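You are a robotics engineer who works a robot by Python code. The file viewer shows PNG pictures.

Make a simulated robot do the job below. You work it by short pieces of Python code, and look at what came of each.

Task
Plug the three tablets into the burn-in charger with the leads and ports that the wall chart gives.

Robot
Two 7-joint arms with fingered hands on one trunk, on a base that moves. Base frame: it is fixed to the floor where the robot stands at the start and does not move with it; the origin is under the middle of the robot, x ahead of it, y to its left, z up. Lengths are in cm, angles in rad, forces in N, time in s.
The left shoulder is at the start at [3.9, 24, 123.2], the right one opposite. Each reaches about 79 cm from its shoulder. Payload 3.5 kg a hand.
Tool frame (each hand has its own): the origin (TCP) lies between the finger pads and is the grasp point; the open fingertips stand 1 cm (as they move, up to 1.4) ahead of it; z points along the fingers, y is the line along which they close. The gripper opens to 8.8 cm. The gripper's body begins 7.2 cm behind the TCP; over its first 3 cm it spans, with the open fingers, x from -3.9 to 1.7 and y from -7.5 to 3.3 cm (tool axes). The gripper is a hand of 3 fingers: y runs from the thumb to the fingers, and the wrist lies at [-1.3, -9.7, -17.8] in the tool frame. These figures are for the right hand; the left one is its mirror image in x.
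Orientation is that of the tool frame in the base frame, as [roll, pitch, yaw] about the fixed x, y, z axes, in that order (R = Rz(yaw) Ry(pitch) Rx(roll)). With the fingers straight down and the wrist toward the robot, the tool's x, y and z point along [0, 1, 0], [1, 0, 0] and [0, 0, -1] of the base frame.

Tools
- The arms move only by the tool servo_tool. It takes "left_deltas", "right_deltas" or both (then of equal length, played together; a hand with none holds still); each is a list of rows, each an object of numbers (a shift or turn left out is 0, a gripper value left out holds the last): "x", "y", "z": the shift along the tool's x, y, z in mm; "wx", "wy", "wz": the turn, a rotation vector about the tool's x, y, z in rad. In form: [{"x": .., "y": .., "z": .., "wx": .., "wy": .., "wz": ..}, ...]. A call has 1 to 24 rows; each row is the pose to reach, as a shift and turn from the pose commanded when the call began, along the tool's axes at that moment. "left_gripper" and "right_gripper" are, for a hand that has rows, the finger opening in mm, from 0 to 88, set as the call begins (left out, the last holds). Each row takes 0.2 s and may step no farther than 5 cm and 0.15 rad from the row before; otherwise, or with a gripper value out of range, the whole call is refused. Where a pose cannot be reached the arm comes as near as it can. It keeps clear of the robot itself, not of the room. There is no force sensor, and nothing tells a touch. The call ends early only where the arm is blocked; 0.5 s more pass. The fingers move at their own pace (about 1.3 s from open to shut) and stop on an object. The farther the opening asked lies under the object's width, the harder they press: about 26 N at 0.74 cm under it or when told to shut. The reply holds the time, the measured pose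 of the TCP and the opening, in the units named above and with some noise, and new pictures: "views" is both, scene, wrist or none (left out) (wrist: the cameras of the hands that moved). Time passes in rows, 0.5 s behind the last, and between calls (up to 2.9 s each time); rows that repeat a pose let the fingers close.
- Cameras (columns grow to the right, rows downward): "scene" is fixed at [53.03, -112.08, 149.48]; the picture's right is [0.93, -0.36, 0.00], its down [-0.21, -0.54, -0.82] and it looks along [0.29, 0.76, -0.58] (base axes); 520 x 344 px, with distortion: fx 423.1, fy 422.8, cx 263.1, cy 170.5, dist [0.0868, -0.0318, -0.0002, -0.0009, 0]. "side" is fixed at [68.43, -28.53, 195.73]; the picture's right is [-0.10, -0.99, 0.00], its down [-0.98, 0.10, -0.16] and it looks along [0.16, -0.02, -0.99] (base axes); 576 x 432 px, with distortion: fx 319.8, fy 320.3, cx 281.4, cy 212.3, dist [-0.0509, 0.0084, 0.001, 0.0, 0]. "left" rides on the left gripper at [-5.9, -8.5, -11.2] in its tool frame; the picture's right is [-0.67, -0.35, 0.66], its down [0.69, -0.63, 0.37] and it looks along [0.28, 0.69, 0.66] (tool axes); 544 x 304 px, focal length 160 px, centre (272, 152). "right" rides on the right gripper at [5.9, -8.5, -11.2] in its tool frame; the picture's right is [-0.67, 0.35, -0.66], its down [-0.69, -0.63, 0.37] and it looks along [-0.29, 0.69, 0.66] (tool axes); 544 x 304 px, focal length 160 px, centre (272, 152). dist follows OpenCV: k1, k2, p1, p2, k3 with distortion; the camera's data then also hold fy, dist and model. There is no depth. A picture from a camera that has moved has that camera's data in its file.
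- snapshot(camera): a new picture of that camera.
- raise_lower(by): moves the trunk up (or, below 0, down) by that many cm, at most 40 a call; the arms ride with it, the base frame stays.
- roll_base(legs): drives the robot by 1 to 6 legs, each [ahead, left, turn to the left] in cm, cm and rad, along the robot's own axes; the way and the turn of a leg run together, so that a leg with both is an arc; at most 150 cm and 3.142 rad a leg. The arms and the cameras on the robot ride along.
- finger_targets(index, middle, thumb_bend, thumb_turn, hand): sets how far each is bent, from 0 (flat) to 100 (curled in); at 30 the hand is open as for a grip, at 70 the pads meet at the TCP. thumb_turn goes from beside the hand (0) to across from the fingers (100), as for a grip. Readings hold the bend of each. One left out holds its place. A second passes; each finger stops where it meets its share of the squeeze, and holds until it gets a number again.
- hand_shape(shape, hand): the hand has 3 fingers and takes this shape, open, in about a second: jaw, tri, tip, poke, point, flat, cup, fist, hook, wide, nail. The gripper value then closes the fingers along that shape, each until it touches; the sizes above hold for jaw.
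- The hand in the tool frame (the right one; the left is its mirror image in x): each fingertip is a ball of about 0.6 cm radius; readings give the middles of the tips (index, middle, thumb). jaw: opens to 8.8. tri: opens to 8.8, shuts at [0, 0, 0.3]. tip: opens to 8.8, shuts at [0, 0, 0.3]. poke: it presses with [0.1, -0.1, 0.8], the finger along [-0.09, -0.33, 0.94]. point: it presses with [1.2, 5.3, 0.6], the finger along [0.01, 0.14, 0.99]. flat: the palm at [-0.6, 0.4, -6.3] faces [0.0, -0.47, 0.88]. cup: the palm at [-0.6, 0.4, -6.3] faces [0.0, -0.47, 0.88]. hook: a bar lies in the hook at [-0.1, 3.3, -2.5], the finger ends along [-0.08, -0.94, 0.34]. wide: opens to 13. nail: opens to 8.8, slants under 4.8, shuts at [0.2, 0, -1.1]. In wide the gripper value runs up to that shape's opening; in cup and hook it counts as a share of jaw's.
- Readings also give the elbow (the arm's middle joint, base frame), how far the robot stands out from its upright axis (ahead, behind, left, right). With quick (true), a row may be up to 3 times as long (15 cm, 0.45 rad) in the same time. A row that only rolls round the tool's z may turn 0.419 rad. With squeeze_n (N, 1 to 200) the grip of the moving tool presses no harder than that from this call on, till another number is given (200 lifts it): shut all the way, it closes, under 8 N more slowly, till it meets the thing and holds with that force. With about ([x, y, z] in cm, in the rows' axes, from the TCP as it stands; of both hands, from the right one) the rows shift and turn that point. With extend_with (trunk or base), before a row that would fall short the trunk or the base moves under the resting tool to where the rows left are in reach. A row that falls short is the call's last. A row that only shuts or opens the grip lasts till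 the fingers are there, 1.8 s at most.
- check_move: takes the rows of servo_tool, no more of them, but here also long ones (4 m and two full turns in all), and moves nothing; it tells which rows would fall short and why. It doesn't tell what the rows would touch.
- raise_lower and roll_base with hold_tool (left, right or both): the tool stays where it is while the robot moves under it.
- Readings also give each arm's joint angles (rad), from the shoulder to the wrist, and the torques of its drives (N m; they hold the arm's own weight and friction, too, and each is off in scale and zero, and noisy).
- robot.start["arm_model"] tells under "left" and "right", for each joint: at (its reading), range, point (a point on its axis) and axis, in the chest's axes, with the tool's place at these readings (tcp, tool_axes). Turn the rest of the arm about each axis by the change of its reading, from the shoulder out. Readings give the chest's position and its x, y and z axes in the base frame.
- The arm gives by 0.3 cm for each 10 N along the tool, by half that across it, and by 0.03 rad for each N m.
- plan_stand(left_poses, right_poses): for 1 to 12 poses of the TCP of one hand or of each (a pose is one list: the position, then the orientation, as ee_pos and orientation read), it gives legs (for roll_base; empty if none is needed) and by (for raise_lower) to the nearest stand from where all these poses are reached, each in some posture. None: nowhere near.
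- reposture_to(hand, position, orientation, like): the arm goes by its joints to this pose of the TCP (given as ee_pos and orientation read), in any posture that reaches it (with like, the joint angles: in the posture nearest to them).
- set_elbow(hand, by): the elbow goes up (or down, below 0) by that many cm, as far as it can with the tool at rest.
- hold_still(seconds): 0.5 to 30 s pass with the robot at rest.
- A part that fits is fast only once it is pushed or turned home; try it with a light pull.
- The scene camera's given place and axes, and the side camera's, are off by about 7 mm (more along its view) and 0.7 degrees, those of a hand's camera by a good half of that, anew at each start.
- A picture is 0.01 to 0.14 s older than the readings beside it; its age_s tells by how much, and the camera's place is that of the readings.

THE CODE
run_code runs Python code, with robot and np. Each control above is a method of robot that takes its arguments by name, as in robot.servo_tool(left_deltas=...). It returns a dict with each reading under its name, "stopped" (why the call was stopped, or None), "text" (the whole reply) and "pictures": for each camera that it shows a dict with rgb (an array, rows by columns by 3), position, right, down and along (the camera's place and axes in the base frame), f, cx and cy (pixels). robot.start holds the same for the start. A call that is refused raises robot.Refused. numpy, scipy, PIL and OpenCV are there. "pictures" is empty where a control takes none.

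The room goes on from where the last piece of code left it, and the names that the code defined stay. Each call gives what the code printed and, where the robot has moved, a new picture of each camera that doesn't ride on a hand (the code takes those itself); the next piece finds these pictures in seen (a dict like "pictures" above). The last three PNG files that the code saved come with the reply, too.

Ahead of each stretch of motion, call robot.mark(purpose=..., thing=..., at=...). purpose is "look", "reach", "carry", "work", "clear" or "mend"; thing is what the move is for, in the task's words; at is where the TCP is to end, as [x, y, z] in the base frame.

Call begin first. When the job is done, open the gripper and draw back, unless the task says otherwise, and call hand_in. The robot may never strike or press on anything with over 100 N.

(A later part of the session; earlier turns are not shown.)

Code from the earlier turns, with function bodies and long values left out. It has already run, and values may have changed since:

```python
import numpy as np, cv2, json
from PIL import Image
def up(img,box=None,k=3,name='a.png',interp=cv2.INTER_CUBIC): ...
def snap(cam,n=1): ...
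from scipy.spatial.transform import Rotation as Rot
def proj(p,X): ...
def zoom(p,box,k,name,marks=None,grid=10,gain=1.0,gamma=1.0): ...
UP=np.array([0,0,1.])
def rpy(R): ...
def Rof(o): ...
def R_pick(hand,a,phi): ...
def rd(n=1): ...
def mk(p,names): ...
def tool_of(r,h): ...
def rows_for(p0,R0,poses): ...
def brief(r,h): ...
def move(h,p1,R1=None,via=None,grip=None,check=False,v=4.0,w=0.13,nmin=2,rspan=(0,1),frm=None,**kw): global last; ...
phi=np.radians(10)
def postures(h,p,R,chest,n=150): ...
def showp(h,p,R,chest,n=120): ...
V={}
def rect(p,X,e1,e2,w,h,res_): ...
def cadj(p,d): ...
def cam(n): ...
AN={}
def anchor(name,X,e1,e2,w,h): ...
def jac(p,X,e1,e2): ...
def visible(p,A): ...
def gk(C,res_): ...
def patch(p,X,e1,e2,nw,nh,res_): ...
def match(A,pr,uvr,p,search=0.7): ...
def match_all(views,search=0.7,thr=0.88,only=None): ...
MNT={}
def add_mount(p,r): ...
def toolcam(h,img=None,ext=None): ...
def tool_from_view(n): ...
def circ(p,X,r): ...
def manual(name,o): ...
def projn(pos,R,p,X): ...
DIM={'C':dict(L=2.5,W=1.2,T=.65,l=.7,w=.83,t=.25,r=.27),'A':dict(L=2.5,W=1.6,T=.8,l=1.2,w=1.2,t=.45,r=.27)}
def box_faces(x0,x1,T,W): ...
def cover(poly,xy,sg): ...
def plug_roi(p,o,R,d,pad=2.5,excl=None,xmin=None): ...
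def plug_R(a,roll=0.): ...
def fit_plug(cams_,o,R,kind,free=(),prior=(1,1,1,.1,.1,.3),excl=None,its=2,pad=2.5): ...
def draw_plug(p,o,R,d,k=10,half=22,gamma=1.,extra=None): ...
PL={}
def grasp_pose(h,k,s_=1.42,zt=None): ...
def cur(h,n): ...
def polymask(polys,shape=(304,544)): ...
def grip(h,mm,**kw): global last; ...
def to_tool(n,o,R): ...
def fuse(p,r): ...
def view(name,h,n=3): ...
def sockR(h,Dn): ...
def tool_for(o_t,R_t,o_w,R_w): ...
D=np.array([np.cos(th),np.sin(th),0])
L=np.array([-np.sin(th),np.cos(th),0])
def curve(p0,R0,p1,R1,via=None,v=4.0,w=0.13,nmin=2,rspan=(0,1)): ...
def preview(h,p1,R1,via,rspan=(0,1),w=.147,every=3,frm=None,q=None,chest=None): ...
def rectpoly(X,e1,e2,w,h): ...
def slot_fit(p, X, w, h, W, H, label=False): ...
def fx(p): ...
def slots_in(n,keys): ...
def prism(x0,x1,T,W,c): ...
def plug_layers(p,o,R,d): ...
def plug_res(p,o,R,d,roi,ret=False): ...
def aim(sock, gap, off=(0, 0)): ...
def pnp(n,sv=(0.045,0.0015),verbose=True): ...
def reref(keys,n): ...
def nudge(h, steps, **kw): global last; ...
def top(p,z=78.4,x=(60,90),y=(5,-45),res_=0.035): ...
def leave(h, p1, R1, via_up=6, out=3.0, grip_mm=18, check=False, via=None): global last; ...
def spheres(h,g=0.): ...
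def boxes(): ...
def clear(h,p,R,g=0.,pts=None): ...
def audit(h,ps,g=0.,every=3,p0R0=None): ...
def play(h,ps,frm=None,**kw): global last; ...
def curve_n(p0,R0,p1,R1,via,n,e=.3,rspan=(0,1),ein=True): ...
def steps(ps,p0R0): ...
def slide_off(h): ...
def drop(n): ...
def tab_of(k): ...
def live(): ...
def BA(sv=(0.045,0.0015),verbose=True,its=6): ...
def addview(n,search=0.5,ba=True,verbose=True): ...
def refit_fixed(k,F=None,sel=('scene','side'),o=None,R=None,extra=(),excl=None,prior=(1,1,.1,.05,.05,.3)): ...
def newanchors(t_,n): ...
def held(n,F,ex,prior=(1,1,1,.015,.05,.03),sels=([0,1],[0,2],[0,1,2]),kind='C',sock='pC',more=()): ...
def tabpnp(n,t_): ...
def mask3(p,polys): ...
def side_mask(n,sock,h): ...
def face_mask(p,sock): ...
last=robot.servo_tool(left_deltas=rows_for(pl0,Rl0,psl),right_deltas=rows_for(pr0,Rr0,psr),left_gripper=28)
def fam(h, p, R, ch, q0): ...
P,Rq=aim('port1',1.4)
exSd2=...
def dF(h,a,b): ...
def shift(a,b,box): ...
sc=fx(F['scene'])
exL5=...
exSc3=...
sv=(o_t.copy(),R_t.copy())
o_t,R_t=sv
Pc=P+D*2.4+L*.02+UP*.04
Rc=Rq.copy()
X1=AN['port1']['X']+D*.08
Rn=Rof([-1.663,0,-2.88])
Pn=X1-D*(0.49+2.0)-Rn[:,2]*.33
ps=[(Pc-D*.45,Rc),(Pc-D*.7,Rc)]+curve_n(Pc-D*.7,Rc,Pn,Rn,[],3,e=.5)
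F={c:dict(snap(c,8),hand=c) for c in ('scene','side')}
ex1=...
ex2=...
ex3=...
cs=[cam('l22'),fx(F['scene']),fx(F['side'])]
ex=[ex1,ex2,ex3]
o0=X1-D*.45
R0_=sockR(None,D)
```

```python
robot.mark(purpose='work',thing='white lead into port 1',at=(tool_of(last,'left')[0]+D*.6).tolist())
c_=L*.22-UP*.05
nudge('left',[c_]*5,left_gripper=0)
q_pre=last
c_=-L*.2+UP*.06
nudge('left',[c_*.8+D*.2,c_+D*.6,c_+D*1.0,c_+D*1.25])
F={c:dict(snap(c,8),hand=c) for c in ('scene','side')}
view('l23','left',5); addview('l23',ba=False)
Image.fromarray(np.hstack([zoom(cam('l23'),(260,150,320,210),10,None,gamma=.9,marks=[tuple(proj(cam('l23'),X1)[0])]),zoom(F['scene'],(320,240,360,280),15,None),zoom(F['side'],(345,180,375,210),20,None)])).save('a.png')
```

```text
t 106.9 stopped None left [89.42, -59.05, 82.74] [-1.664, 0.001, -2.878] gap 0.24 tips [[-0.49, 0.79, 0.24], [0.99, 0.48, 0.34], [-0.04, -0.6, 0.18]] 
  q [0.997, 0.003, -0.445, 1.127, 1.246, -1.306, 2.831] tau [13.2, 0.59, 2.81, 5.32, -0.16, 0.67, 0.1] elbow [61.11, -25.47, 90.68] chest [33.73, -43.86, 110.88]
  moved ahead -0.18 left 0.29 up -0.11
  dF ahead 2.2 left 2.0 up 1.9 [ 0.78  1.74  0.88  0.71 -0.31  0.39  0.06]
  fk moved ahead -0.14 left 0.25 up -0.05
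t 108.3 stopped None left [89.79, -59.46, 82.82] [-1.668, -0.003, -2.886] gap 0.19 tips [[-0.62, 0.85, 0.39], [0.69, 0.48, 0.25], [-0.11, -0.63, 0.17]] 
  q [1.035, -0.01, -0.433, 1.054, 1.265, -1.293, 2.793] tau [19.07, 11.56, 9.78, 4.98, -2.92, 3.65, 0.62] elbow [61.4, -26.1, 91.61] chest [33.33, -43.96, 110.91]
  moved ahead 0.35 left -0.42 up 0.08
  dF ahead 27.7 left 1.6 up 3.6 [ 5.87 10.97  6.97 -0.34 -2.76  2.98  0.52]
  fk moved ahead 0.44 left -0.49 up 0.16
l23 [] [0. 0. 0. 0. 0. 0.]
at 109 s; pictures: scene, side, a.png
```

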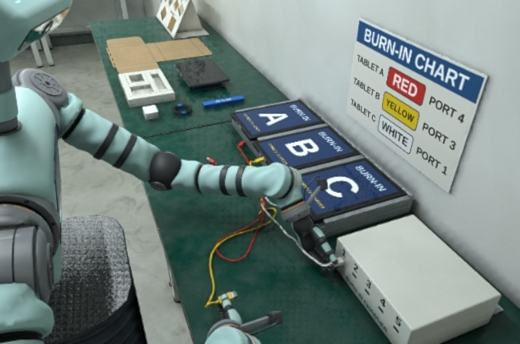

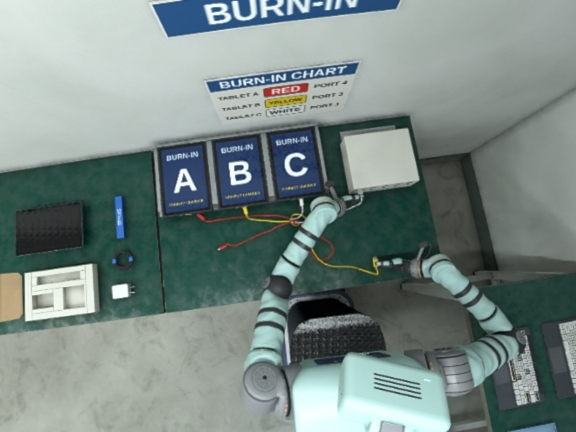

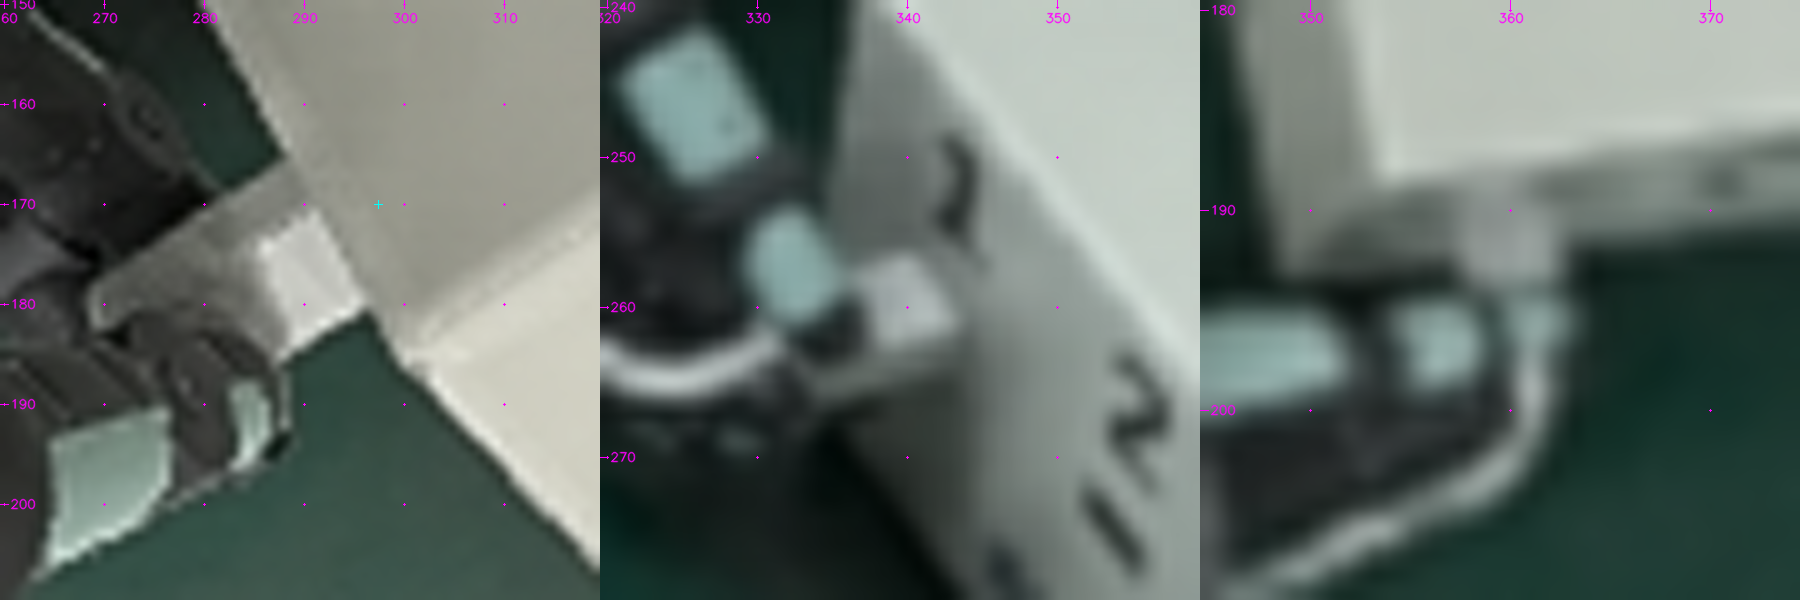

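```python
q_push=last
nudge('left',[-D*.4+L*.05,-D*.8+L*.1,-D*1.05+L*.1,-D*1.15+L*.1])
print('vs unloaded',dF('left',q_pre,last))
F2={c:dict(snap(c,8),hand=c) for c in ('scene','side')}
view('l24','left',5); addview('l24',ba=False)
Image.fromarray(np.hstack([zoom(cam('l24'),(260,150,320,210),10,None,gamma=.9,marks=[tuple(proj(cam('l24'),X1)[0])]),zoom(F2['scene'],(320,240,360,280),15,None),zoom(F2['side'],(345,180,375,210),20,None)])).save('a.png')
zoom(F2['side'],(165,120,395,285),6,'b.png',grid=20)
```

```text
t 110.0 stopped None left [89.6, -59.25, 82.83] [-1.666, -0.002, -2.881] gap 0.18 tips [[-0.62, 0.85, 0.39], [0.69, 0.48, 0.25], [-0.19, -0.62, 0.2]] 
  q [1.005, -0.002, -0.442, 1.114, 1.248, -1.304, 2.829] tau [13.32, 2.31, 3.57, 4.98, -0.51, 0.76, 0.09] elbow [61.49, -25.62, 90.92] chest [33.74, -44.06, 110.79]
  moved ahead -0.18 left 0.22 up 0.01
  dF ahead -25.6 left 0.1 up -3.7 [-5.75 -9.25 -6.21  0.    2.41 -2.89 -0.53]
  fk moved ahead -0.32 left 0.13 up -0.17
vs unloaded [1.9 1.9 0.3]
l24 [] [0. 0. 0. 0. 0. 0.]
at 110 s; pictures: scene, side, a.png, b.png
```

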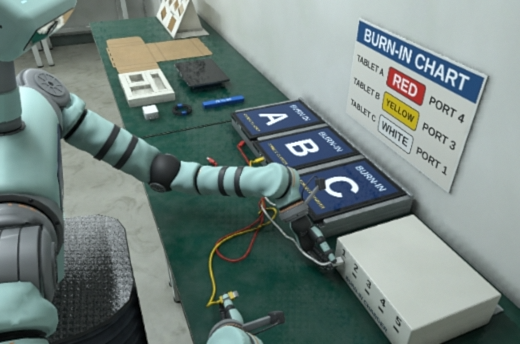

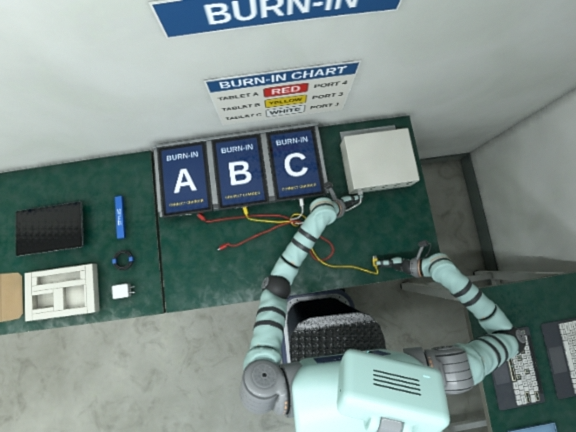

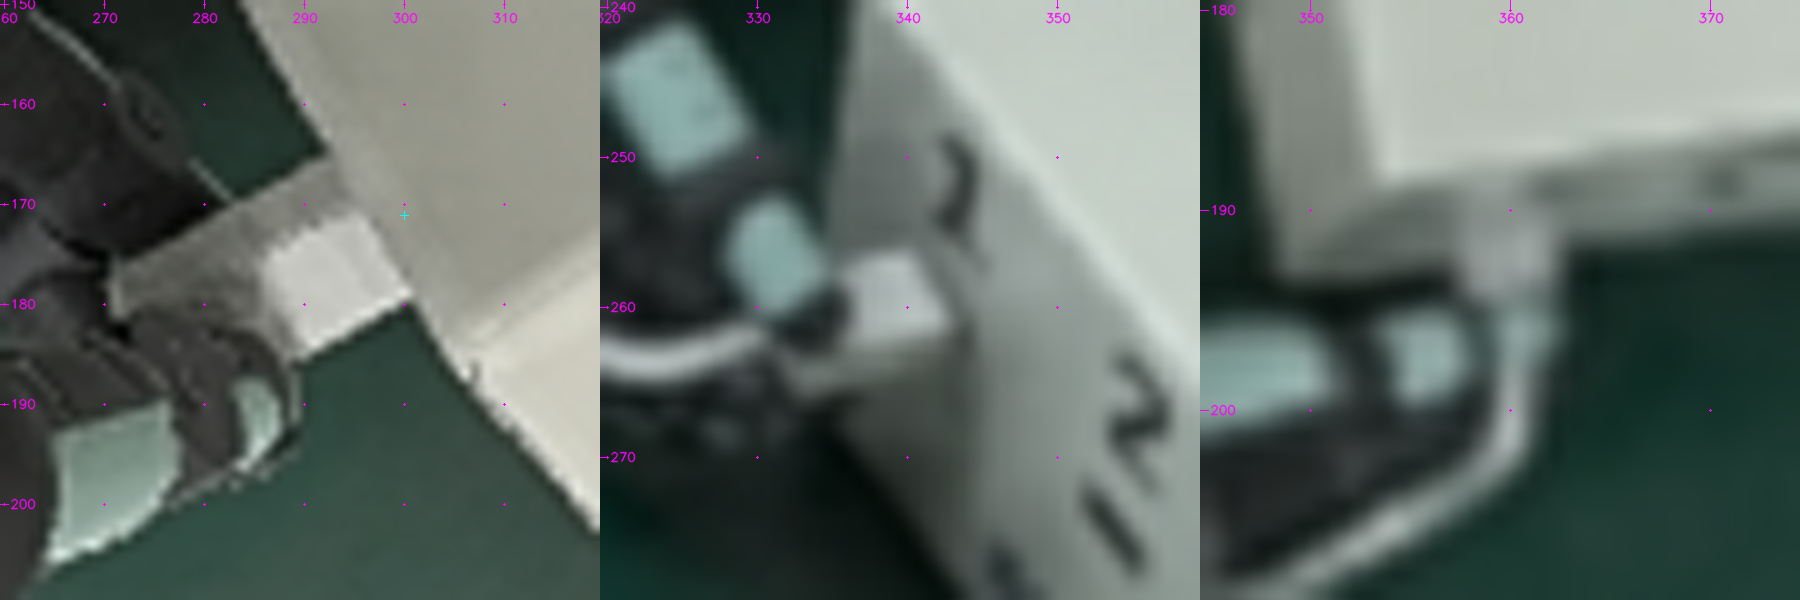

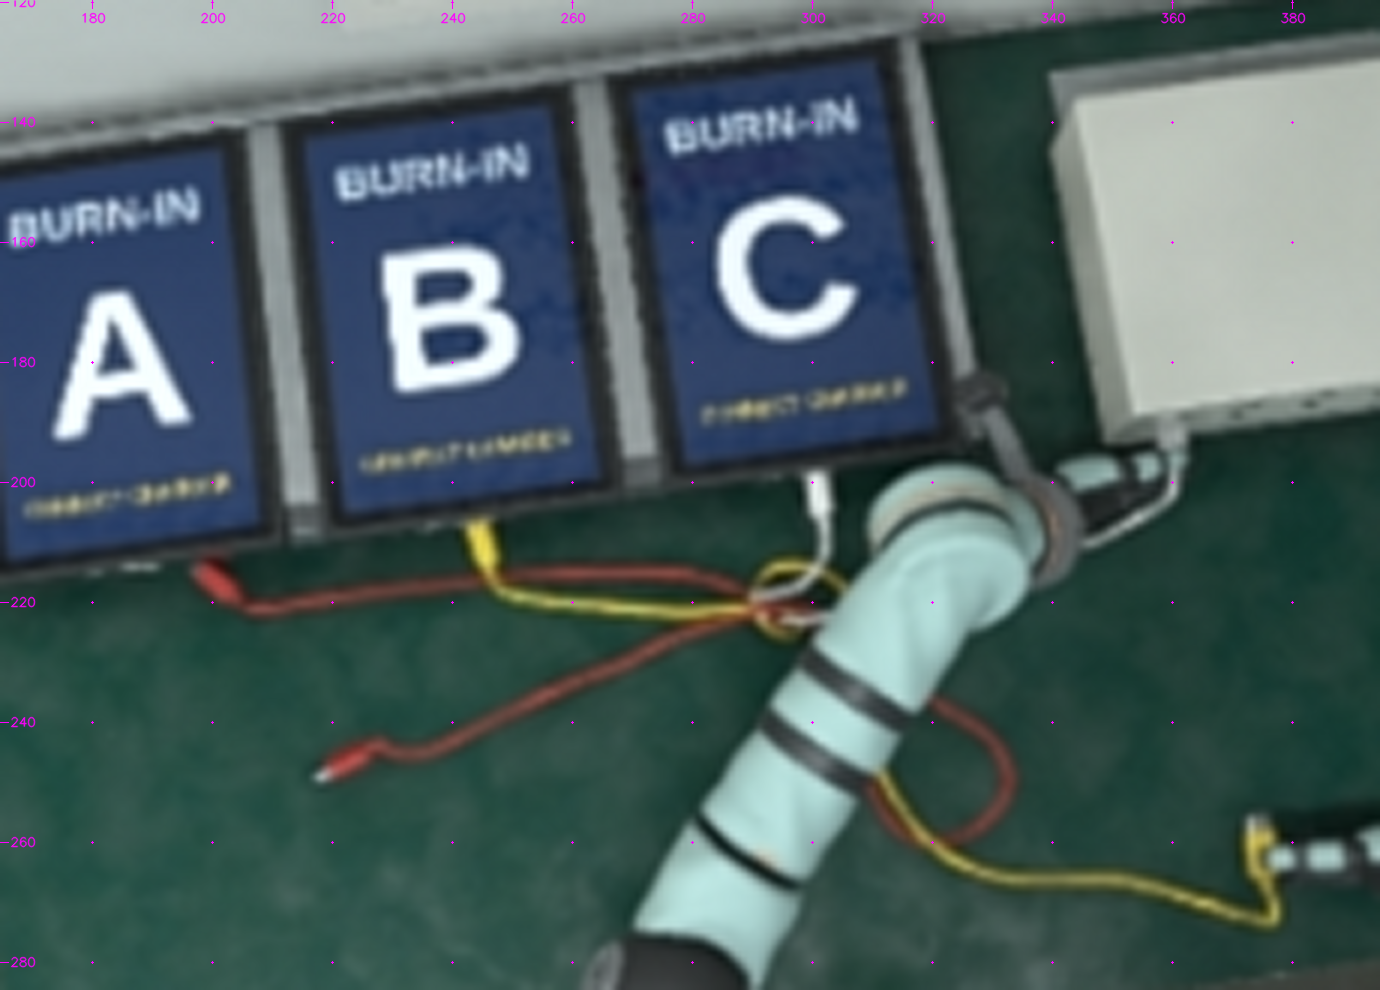

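```python
ex1=polymask([[(250,165),(271,170),(271,181),(279,181),(286,184),(290,190),(291,215),(250,215)],[(281,150),(330,150),(330,210),(312,200),(300.5,179.5),(292,165)]])
ex1b=polymask([[(250,165),(268,170),(269,182),(279,181),(285,184),(289,190),(291,215),(250,215)],[(278,150),(330,150),(330,210),(308,200),(296,181),(287.5,165)]])
ex2=polymask([[(318,243),(331,243),(335.5,256),(336.5,261.5),(334,264),(331,263),(326,257)],[(333.5,240),(360,240),(360,290),(341,280),(336,267.5),(344.5,264),(344,259.5),(340,254.5),(334,255)]],(344,520))
ex2b=polymask([[(318,243),(332,243),(336.5,256),(337.5,261.5),(335,264.5),(332,263.5),(327,257)],[(333.5,240),(360,240),(360,290),(341,280),(337,267.5),(345.5,264),(345,259.5),(341,254.5),(334,255)]],(344,520))
ims=[]
for n,FF,ex in (('l23',F,[ex1b,ex2b]),('l24',F2,[ex1,ex2])):
    cs=[cam(n),fx(FF['scene'])]
    o2,R2,d,sd,c=fit_plug(cs,X1-D*.1,sockR(None,D),'A',prior=(.3,.05,.05,.03,.05,.05),excl=ex,its=3)
    e=o2-X1; print(n,np.array([e@D,e@L,e[2]]).round(2),np.degrees(Rot.from_matrix(R2@sockR(None,D).T).as_rotvec()).round(1),sd.round(3),round(c),to_tool(n,o2,R2)[0].round(2),tool_from_view(n)[0].round(2))
    ims.append(np.hstack([draw_plug(p,o2,R2,d,12,20,gamma=.8) for p in cs]+[zoom(cs[1],(326,248,350,272),20,None,grid=0)]))
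Image.fromarray(np.vstack(ims)).save('a.png')
for nm,box in (('d2',(346,258,362,280)),('d4',(372,292,390,314)),('back',(400,208,420,226)),('C',(315,170,365,205))):
    print(nm,shift(V['scene']['rgb'],F['scene']['rgb'],box),shift(V['scene']['rgb'],F2['scene']['rgb'],box))
```

```text
l23 [-0.1   0.04 -0.04] [ 0.7  1.3 -0.8] [0.058 0.03  0.036 0.024 0.015 0.014] 793 [-2.24  0.08  0.55] [ 89.67 -59.41  82.85]
l24 [-0.3   0.14 -0.02] [ 0.   0.4 -4.9] [0.019 0.026 0.033 0.018 0.014 0.012] 875 [-2.13 -0.01  0.68] [ 89.54 -59.17  82.78]
d2 (array([0.48, 0.46], dtype=float32), 0.793) (array([0.5 , 0.45], dtype=float32), 0.87)
d4 (array([0.56, 0.47], dtype=float32), 0.892) (array([0.53, 0.51], dtype=float32), 0.909)
back (array([0.5, 0.2], dtype=float32), 0.973) (array([0.5 , 0.19], dtype=float32), 0.973)
C (array([0.57, 0.01], dtype=float32), 0.922) (array([ 0.44, -0.04], dtype=float32), 0.97)
at 110 s; pictures: a.png
```

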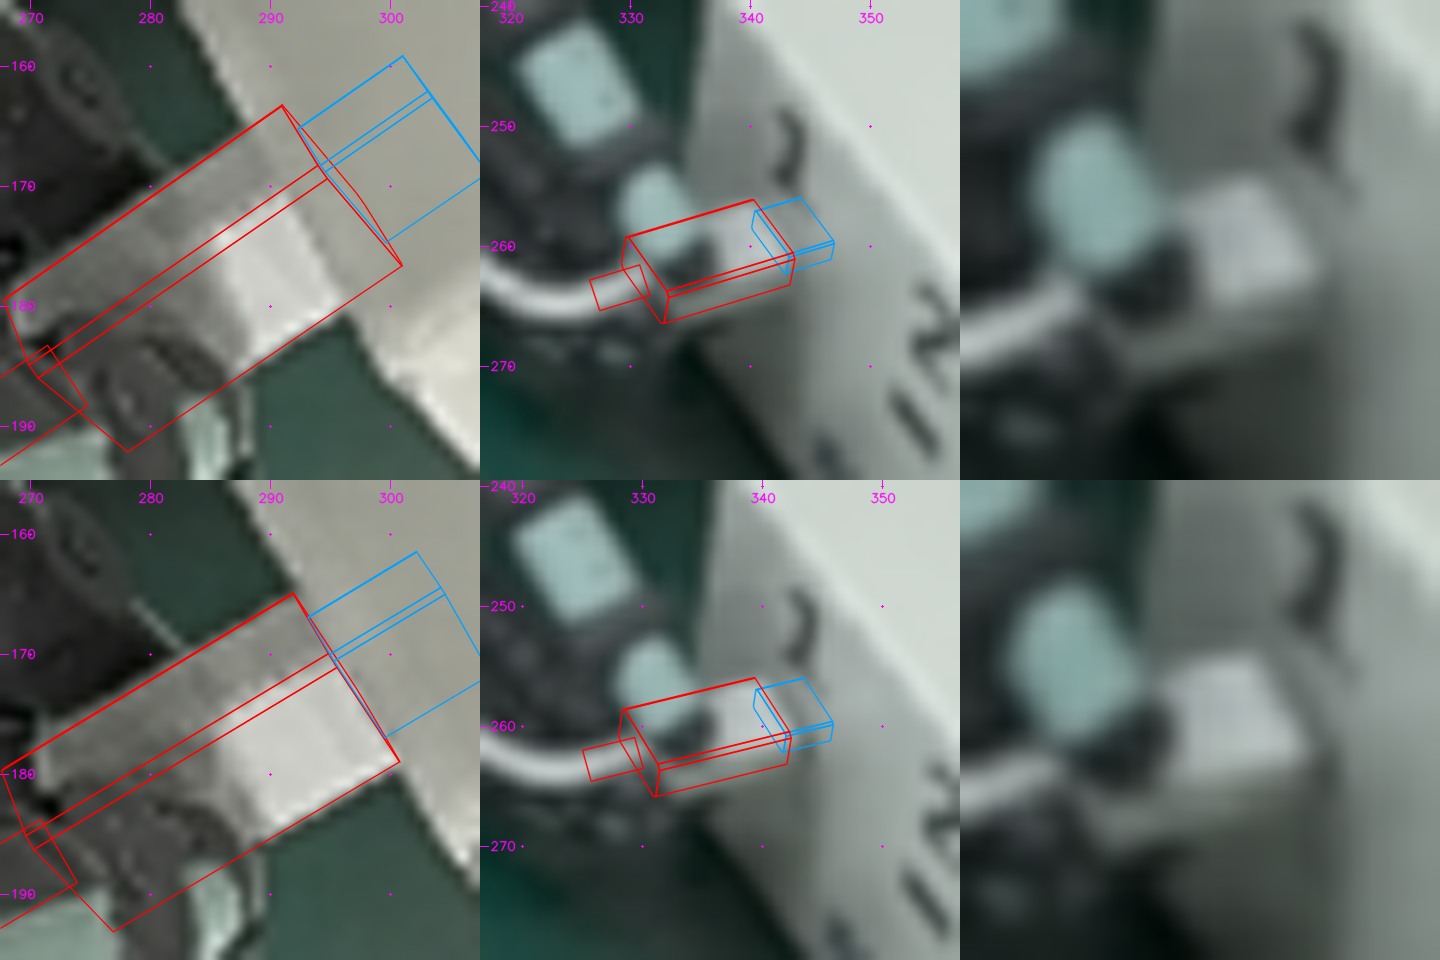

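```python
ims=[]
for n in ('l14','l15','l17','l13'):
    p=cam(n); X=AN['pC']['X']; c=proj(p,X-D*1)[0].astype(int)
    ims.append(draw_plug(p,X,sockR(None,D),DIM['C'],12,18,gamma=.7))
ims2=[zoom(cam(n),tuple(np.r_[proj(cam(n),AN['pC']['X']-D*.8)[0].astype(int)-18,proj(cam(n),AN['pC']['X']-D*.8)[0].astype(int)+18]),12,None,gamma=.7,grid=0) for n in ('l14','l15','l17','l13')]
Image.fromarray(np.vstack([np.hstack(ims),np.hstack(ims2)])).save('a.png')
ims=[]
for n,k in (('r1','port3'),('l1','port1'),('r25','port3'),('r26','port3'),('l2','port1')):
    p=cam(n); c=proj(p,AN[k]['X'])[0]; print(n,c.round(1),np.linalg.norm(p['position']-AN[k]['X']).round(1))
    if 14<c[0]<530 and 14<c[1]<290: ims.append(zoom(p,tuple(np.r_[c.astype(int)-14,c.astype(int)+14]),14,None,gamma=.6,grid=0))
Image.fromarray(np.hstack(ims)).save('b.png')
view('r29','right',6)
ims=[]
for n in ('r22','r23','r24','r27','r29'):
    p=cam(n); o_=PL['yA'][0] if n in('r22','r23','r24') else None
    c=proj(p,o_)[0].astype(int) if o_ is not None else np.array([248,177])
    ims.append(zoom(p,tuple(np.r_[c-16,c+16]),11,None,gamma=.6,grid=0))
Image.fromarray(np.hstack(ims)).save('c.png')
```

```text
r1 [240.6  88.4] 28.3
l1 [350.5  18.4] 33.7
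r25 [311.2 939.4] 33.5
r26 [  52.8 -164.6] 27.5
l2 [209.4  83.9] 60.6
at 110 s; pictures: a.png, b.png, c.png
```

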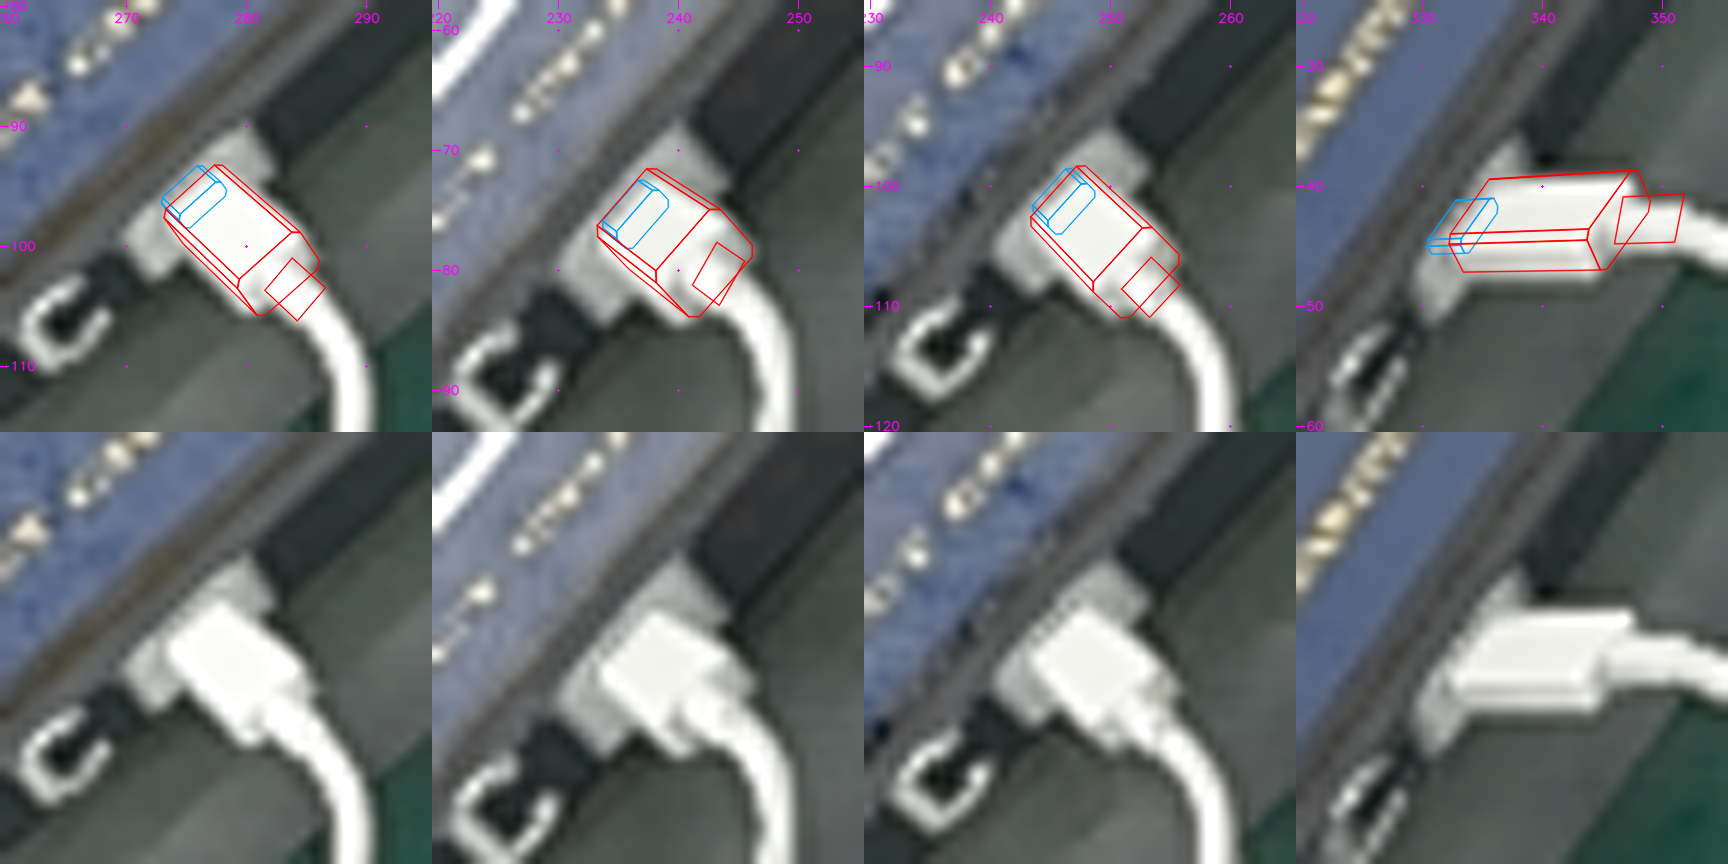

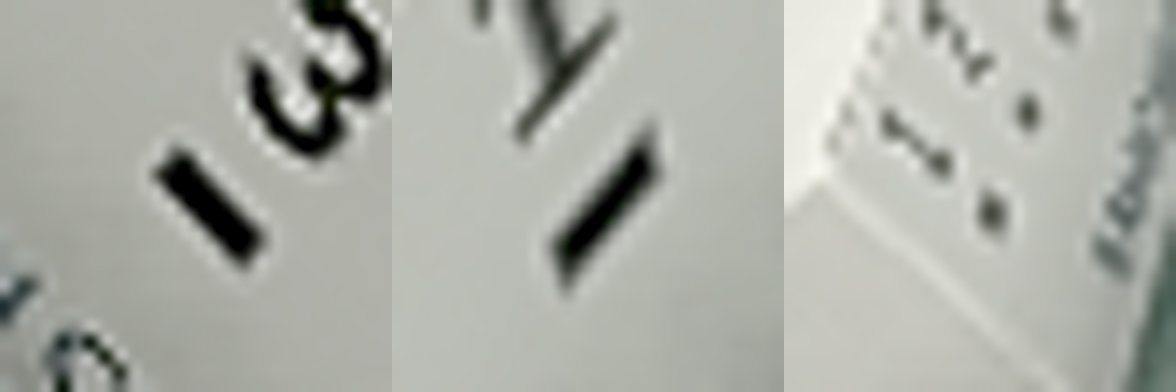

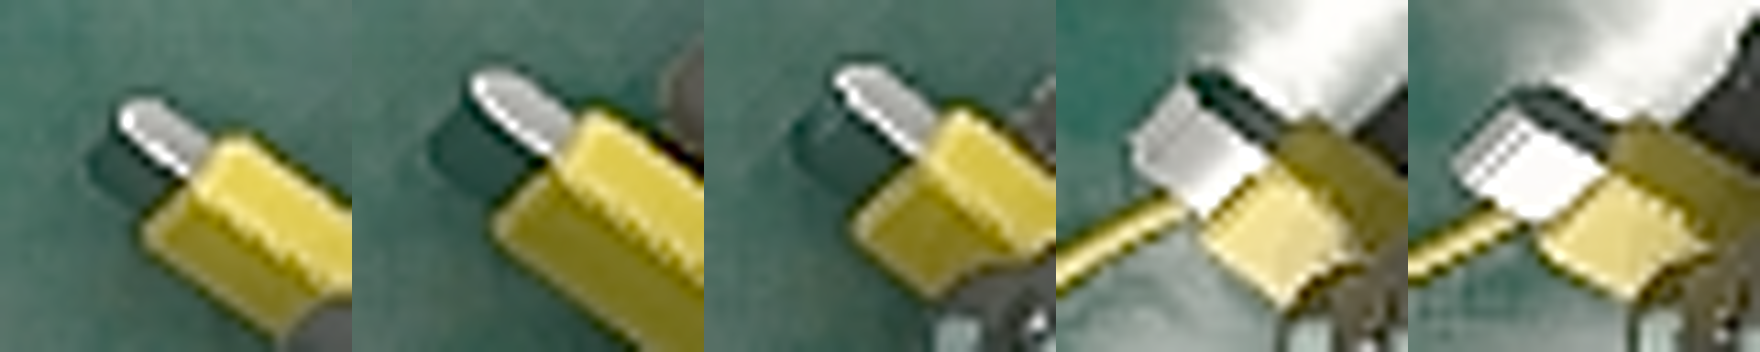

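```python
nudge('left',[-D*.15-L*.04,-D*.33-L*.08])
print('vs unloaded',dF('left',q_pre,last))
F3={c:dict(snap(c,10),hand=c) for c in ('scene','side')}
view('l25','left',5); addview('l25',ba=False)
Image.fromarray(np.vstack([np.hstack([zoom(cam(n),(262,155,310,203),10,None,gamma=.9,grid=10),zoom(FF['scene'],(326,248,350,272),20,None,grid=5),zoom(FF['side'],(348,182,372,206),20,None,grid=5)]) for n,FF in (('l24',F2),('l25',F3))])).save('a.png')
```

```text
t 110.5 stopped None left [89.56, -59.15, 82.76] [-1.666, 0.0, -2.877] gap 0.19 tips [[-0.62, 0.85, 0.39], [0.62, 0.46, 0.29], [-0.19, -0.62, 0.2]] 
  q [1.0, 0.0, -0.445, 1.126, 1.239, -1.306, 2.838] tau [11.47, -1.8, 1.23, 5.29, 0.43, 0.13, -0.08] elbow [60.98, -25.51, 91.02] chest [33.97, -43.94, 110.81]
  moved ahead -0.04 left 0.10 up -0.07
  dF ahead -7.3 left -3.1 up -1.8 [-1.85 -4.11 -2.34  0.31  0.94 -0.63 -0.17]
  fk moved ahead 0.13 left 0.17 up -0.03
vs unloaded [-5.4 -1.1 -1.5]
l25 [] [0. 0. 0. 0. 0. 0.]
at 111 s; pictures: scene, side, a.png
```

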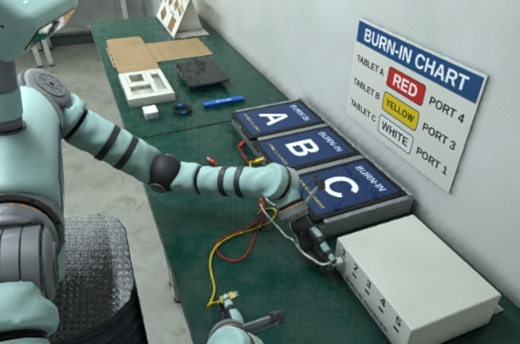

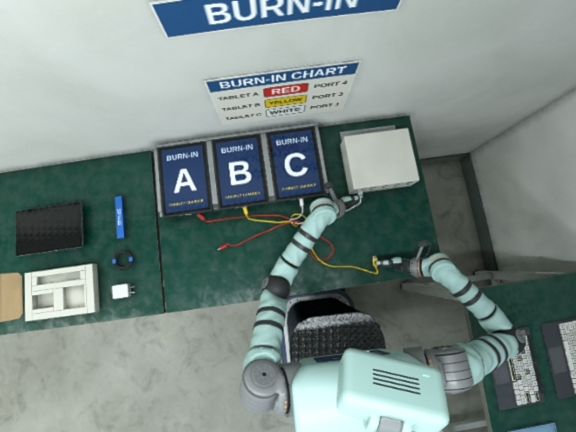

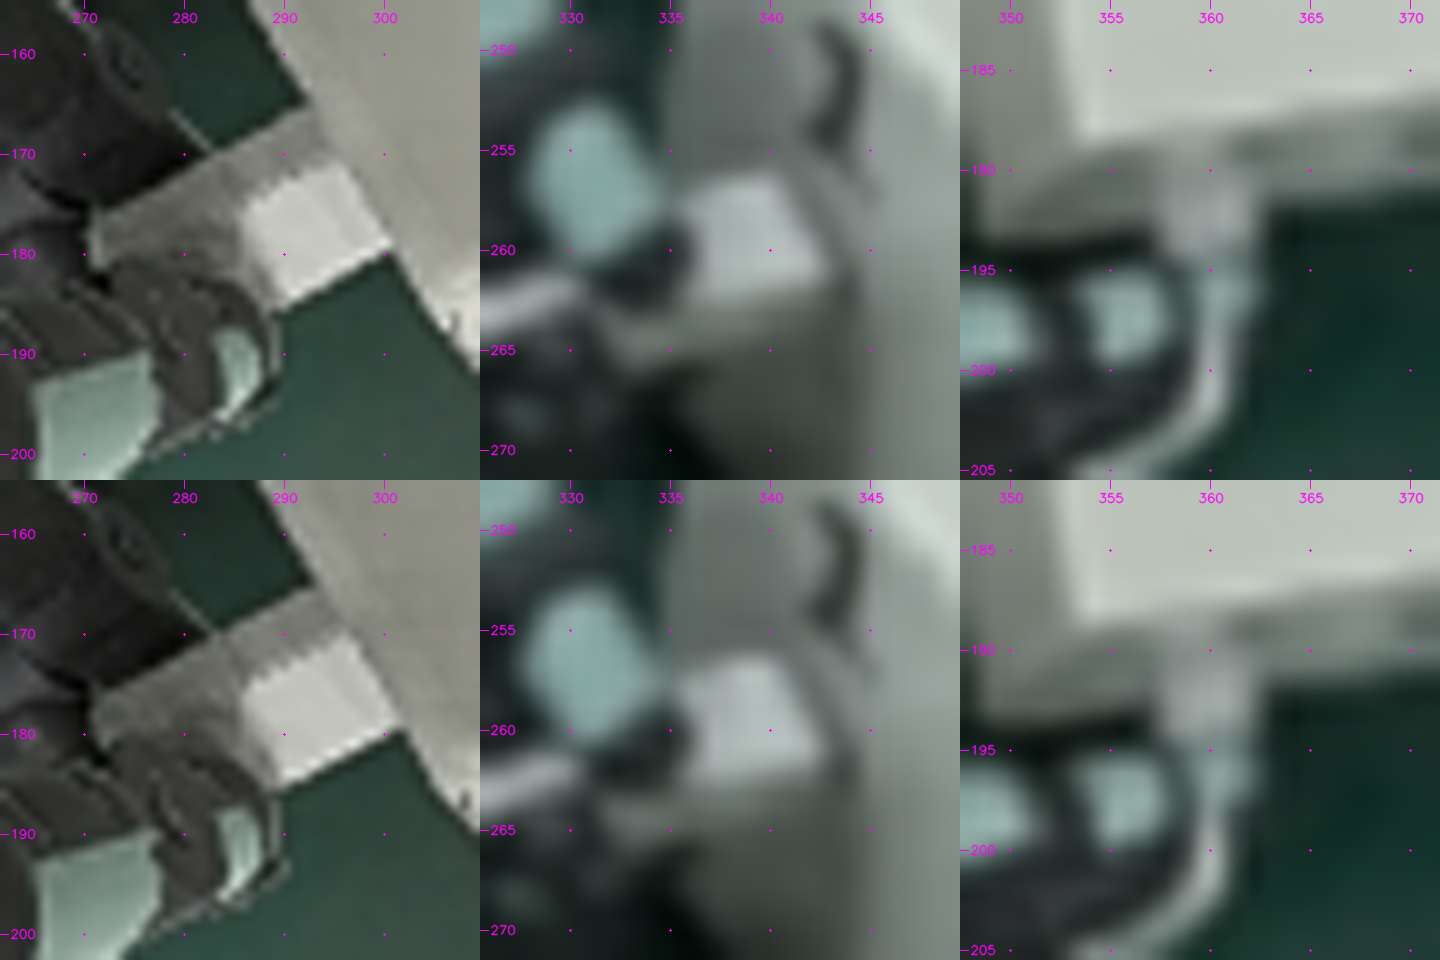

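```python
def cam_at(h,p,R):
    t,Rm=MNT[h]; Rc=Rm@R.T; q=dict(V['l25' if h=='left' else 'r29']); q['position']=p+R@t; q['right'],q['down'],q['along']=Rc; return q
K=np.array([83.5,-33.5,81.5])
p0,R0=tool_of(last,'left')
print(proj(cam_at('left',*tool_from_view('l25')),X1),proj(cam('l25'),X1))
Rpk=R_pick('left',[0,-1,0],phi)
rv=Rot.from_matrix(Rpk@R0.T).as_rotvec(); print(np.degrees(np.linalg.norm(rv)))
for fr,Pm in ((.2,(86,-47,89)),(.3,(86,-44,88.5)),(.35,(85,-42,88)),(.45,(85,-40,87.5)),(1,(80,-29,87)),(1,(81,-27,86))):
    Rm=Rot.from_rotvec(rv*fr).as_matrix()@R0; Pm=np.array(Pm,float); q=cam_at('left',Pm,Rm)
    print(fr,Pm,q['position'].round(0),'K',proj(q,K).round(0),np.linalg.norm(q['position']-K).round(0),'p1',proj(q,X1).round(0),np.linalg.norm(q['position']-X1).round(0),'p3',proj(q,AN['port3']['X']).round(0),clear('left',Pm,Rm,1.5))
```

```text
[[301.16298531 167.53975041]] [[301.34086198 170.68720277]]
120.72849525691477
0.2 [ 86. -47.  89.] [ 89. -39. 102.] K [[140. 108.]] 22.0 p1 [[344. 167.]] 28.0 p3 [[372. 189.]] {'tray': (4.4, 5), 'charger': (9.8, 0), 'table': (7.8, 6)}
0.3 [ 86.  -44.   88.5] [ 89. -38. 102.] K [[173. 147.]] 22.0 p1 [[367. 172.]] 29.0 p3 [[402. 191.]] {'tray': (4.0, 5), 'charger': (12.5, 0), 'table': (7.7, 6)}
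0.35 [ 85. -42.  88.] [ 87. -37. 102.] K [[195. 156.]] 21.0 p1 [[387. 167.]] 30.0 p3 [[426. 185.]] {'tray': (4.3, 5), 'charger': (14.7, 0), 'table': (7.3, 4)}
0.45 [ 85.  -40.   87.5] [ 86. -37. 102.] K [[215. 176.]] 21.0 p1 [[411. 160.]] 30.0 p3 [[461. 172.]] {'tray': (4.0, 5), 'charger': (16.5, 0), 'table': (7.1, 4)}
1 [ 80. -29.  87.] [ 71. -33.  99.] K [[315. 155.]] 21.0 p1 [[437.  -9.]] 37.0 p3 [[501. -63.]] {'tray': (8.6, 4), 'charger': (27.3, 5), 'table': (7.9, 1)}
1 [ 81. -27.  86.] [ 72. -31.  98.] K [[331. 147.]] 20.0 p1 [[463. -31.]] 38.0 p3 [[535. -93.]] {'tray': (7.2, 4), 'charger': (28.9, 5), 'table': (6.9, 1)}
at 111 s; pictures: none, as the robot has not moved
```

```python
Pm=np.array([86.8,-48,87.6]); Rm=Rot.from_rotvec(rv*.06).as_matrix()@R0; q=cam_at('left',Pm,Rm)
print(q['position'].round(0),'K',proj(q,K).round(0),np.linalg.norm(q['position']-K).round(0),'p1',proj(q,X1).round(0),np.linalg.norm(q['position']-X1).round(0))
a0=p0+D*.15
ps=[(a0,R0),(a0+L*.15,R0),(a0+L*1.1+D*.05,R0),(a0+L*2.3+D*.05+UP*.2,R0),(a0+L*3.2+UP*1.5,R0)]
ps+=curve_n(ps[-1][0],R0,Pm,Rm,[ps[-1][0]+np.array([-.1,1.5,3.2])],4,e=.5,ein=False)
audit('left',ps,g=1.5,every=1)
robot.mark(purpose='clear',thing='white lead in port 1',at=Pm.tolist())
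play('left',ps,left_gripper=20)
view('l26','left',8); addview('l26',ba=False)
F={c:dict(snap(c,8),hand=c) for c in ('scene','side')}
up(V['l26']['rgb'],None,2,'a.png')
c=proj(cam('l26'),K)[0].astype(int); zoom(V['l26'],(c[0]-55,c[1]-45,c[0]+55,c[1]+45),10,'b.png',gamma=.7,grid=20)
c=proj(cam('l26'),X1)[0].astype(int); 
Image.fromarray(np.hstack([zoom(V['l26'],(c[0]-25,c[1]-18,c[0]+11,c[1]+18),16,None,grid=10),zoom(F['scene'],(324,246,352,274),20,None,grid=5)[:560].repeat(1,0) if False else cv2.resize(zoom(F['scene'],(324,246,352,274),20,None,grid=5),(576,576))])).save('c.png')
```

```text
[ 90. -37.  98.] K [[107.  62.]] 18.0 p1 [[333. 175.]] 27.0
0 [ 89.7 -59.1  82.8] {'tray': (2.8, 11), 'charger': (1.1, 3), 'table': (1.1, 5)} elb [ 61. -26.  91.] [ 1.01 -0.   -0.44  1.1   1.24 -1.3   2.82] 0.01
1 [ 89.7 -59.   82.8] {'tray': (2.7, 11), 'charger': (1.1, 3), 'table': (1.1, 5)} elb [ 61. -26.  91.] [ 1.   -0.   -0.44  1.11  1.25 -1.3   2.82] 0.0
2 [ 89.7 -58.   82.8] {'tray': (2.4, 11), 'charger': (1.1, 3), 'table': (1.1, 5)} elb [ 61. -25.  91.] [ 0.99  0.02 -0.44  1.14  1.26 -1.32  2.82] 0.02
3 [ 89.7 -56.8  83. ] {'tray': (2.2, 7), 'charger': (1.1, 0), 'table': (1.3, 5)} elb [ 61. -24.  90.] [ 0.97  0.04 -0.43  1.18  1.28 -1.34  2.83] 0.0
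4 [ 89.6 -55.9  84.3] {'tray': (1.9, 7), 'charger': (1.1, 0), 'table': (2.6, 5)} elb [ 61. -23.  90.] [ 0.97  0.07 -0.42  1.24  1.3  -1.39  2.88] 0.0
5 [ 89.3 -54.5  86. ] {'tray': (1.8, 7), 'charger': (1.9, 0), 'table': (4.4, 6)} elb [ 62. -22.  90.] [ 0.97  0.11 -0.42  1.32  1.34 -1.47  2.92] 0.0
6 [ 88.5 -52.3  87. ] {'tray': (2.0, 5), 'charger': (4.0, 0), 'table': (5.4, 6)} elb [ 61. -20.  90.] [ 0.94  0.17 -0.41  1.41  1.39 -1.55  2.95] 0.0
7 [ 87.6 -50.   87.5] {'tray': (2.9, 5), 'charger': (6.5, 0), 'table': (5.2, 16)} elb [ 60. -20.  89.] [ 0.88  0.16 -0.33  1.5   1.41 -1.68  2.95] 0.01
8 [ 86.8 -48.   87.6] {'tray': (3.5, 5), 'charger': (8.6, 0), 'table': (4.3, 16)} elb [ 59. -19.  88.] [ 0.83  0.16 -0.27  1.57  1.43 -1.78  2.95] 0.03
9 every row is in reach
t 112.8 stopped None left [86.65, -48.12, 87.76] [-1.725, 0.081, -2.965] gap 2.01 tips [[-0.47, 1.58, 0.21], [0.87, 1.65, 0.3], [0.04, -1.73, 0.16]] 
  q [0.885, 0.302, -0.426, 1.581, 1.494, -1.618, 2.986] tau [12.08, 1.22, 3.28, 4.06, 0.18, 0.33, 0.0] elbow [60.32, -16.06, 89.97] chest [33.78, -43.87, 110.98]
  err [-0.15 -0.12  0.16] [ 0.004  0.001 -0.005]
l26 [] [0. 0. 0. 0. 0. 0.]
at 113 s; pictures: scene, side, a.png, b.png, c.png
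```

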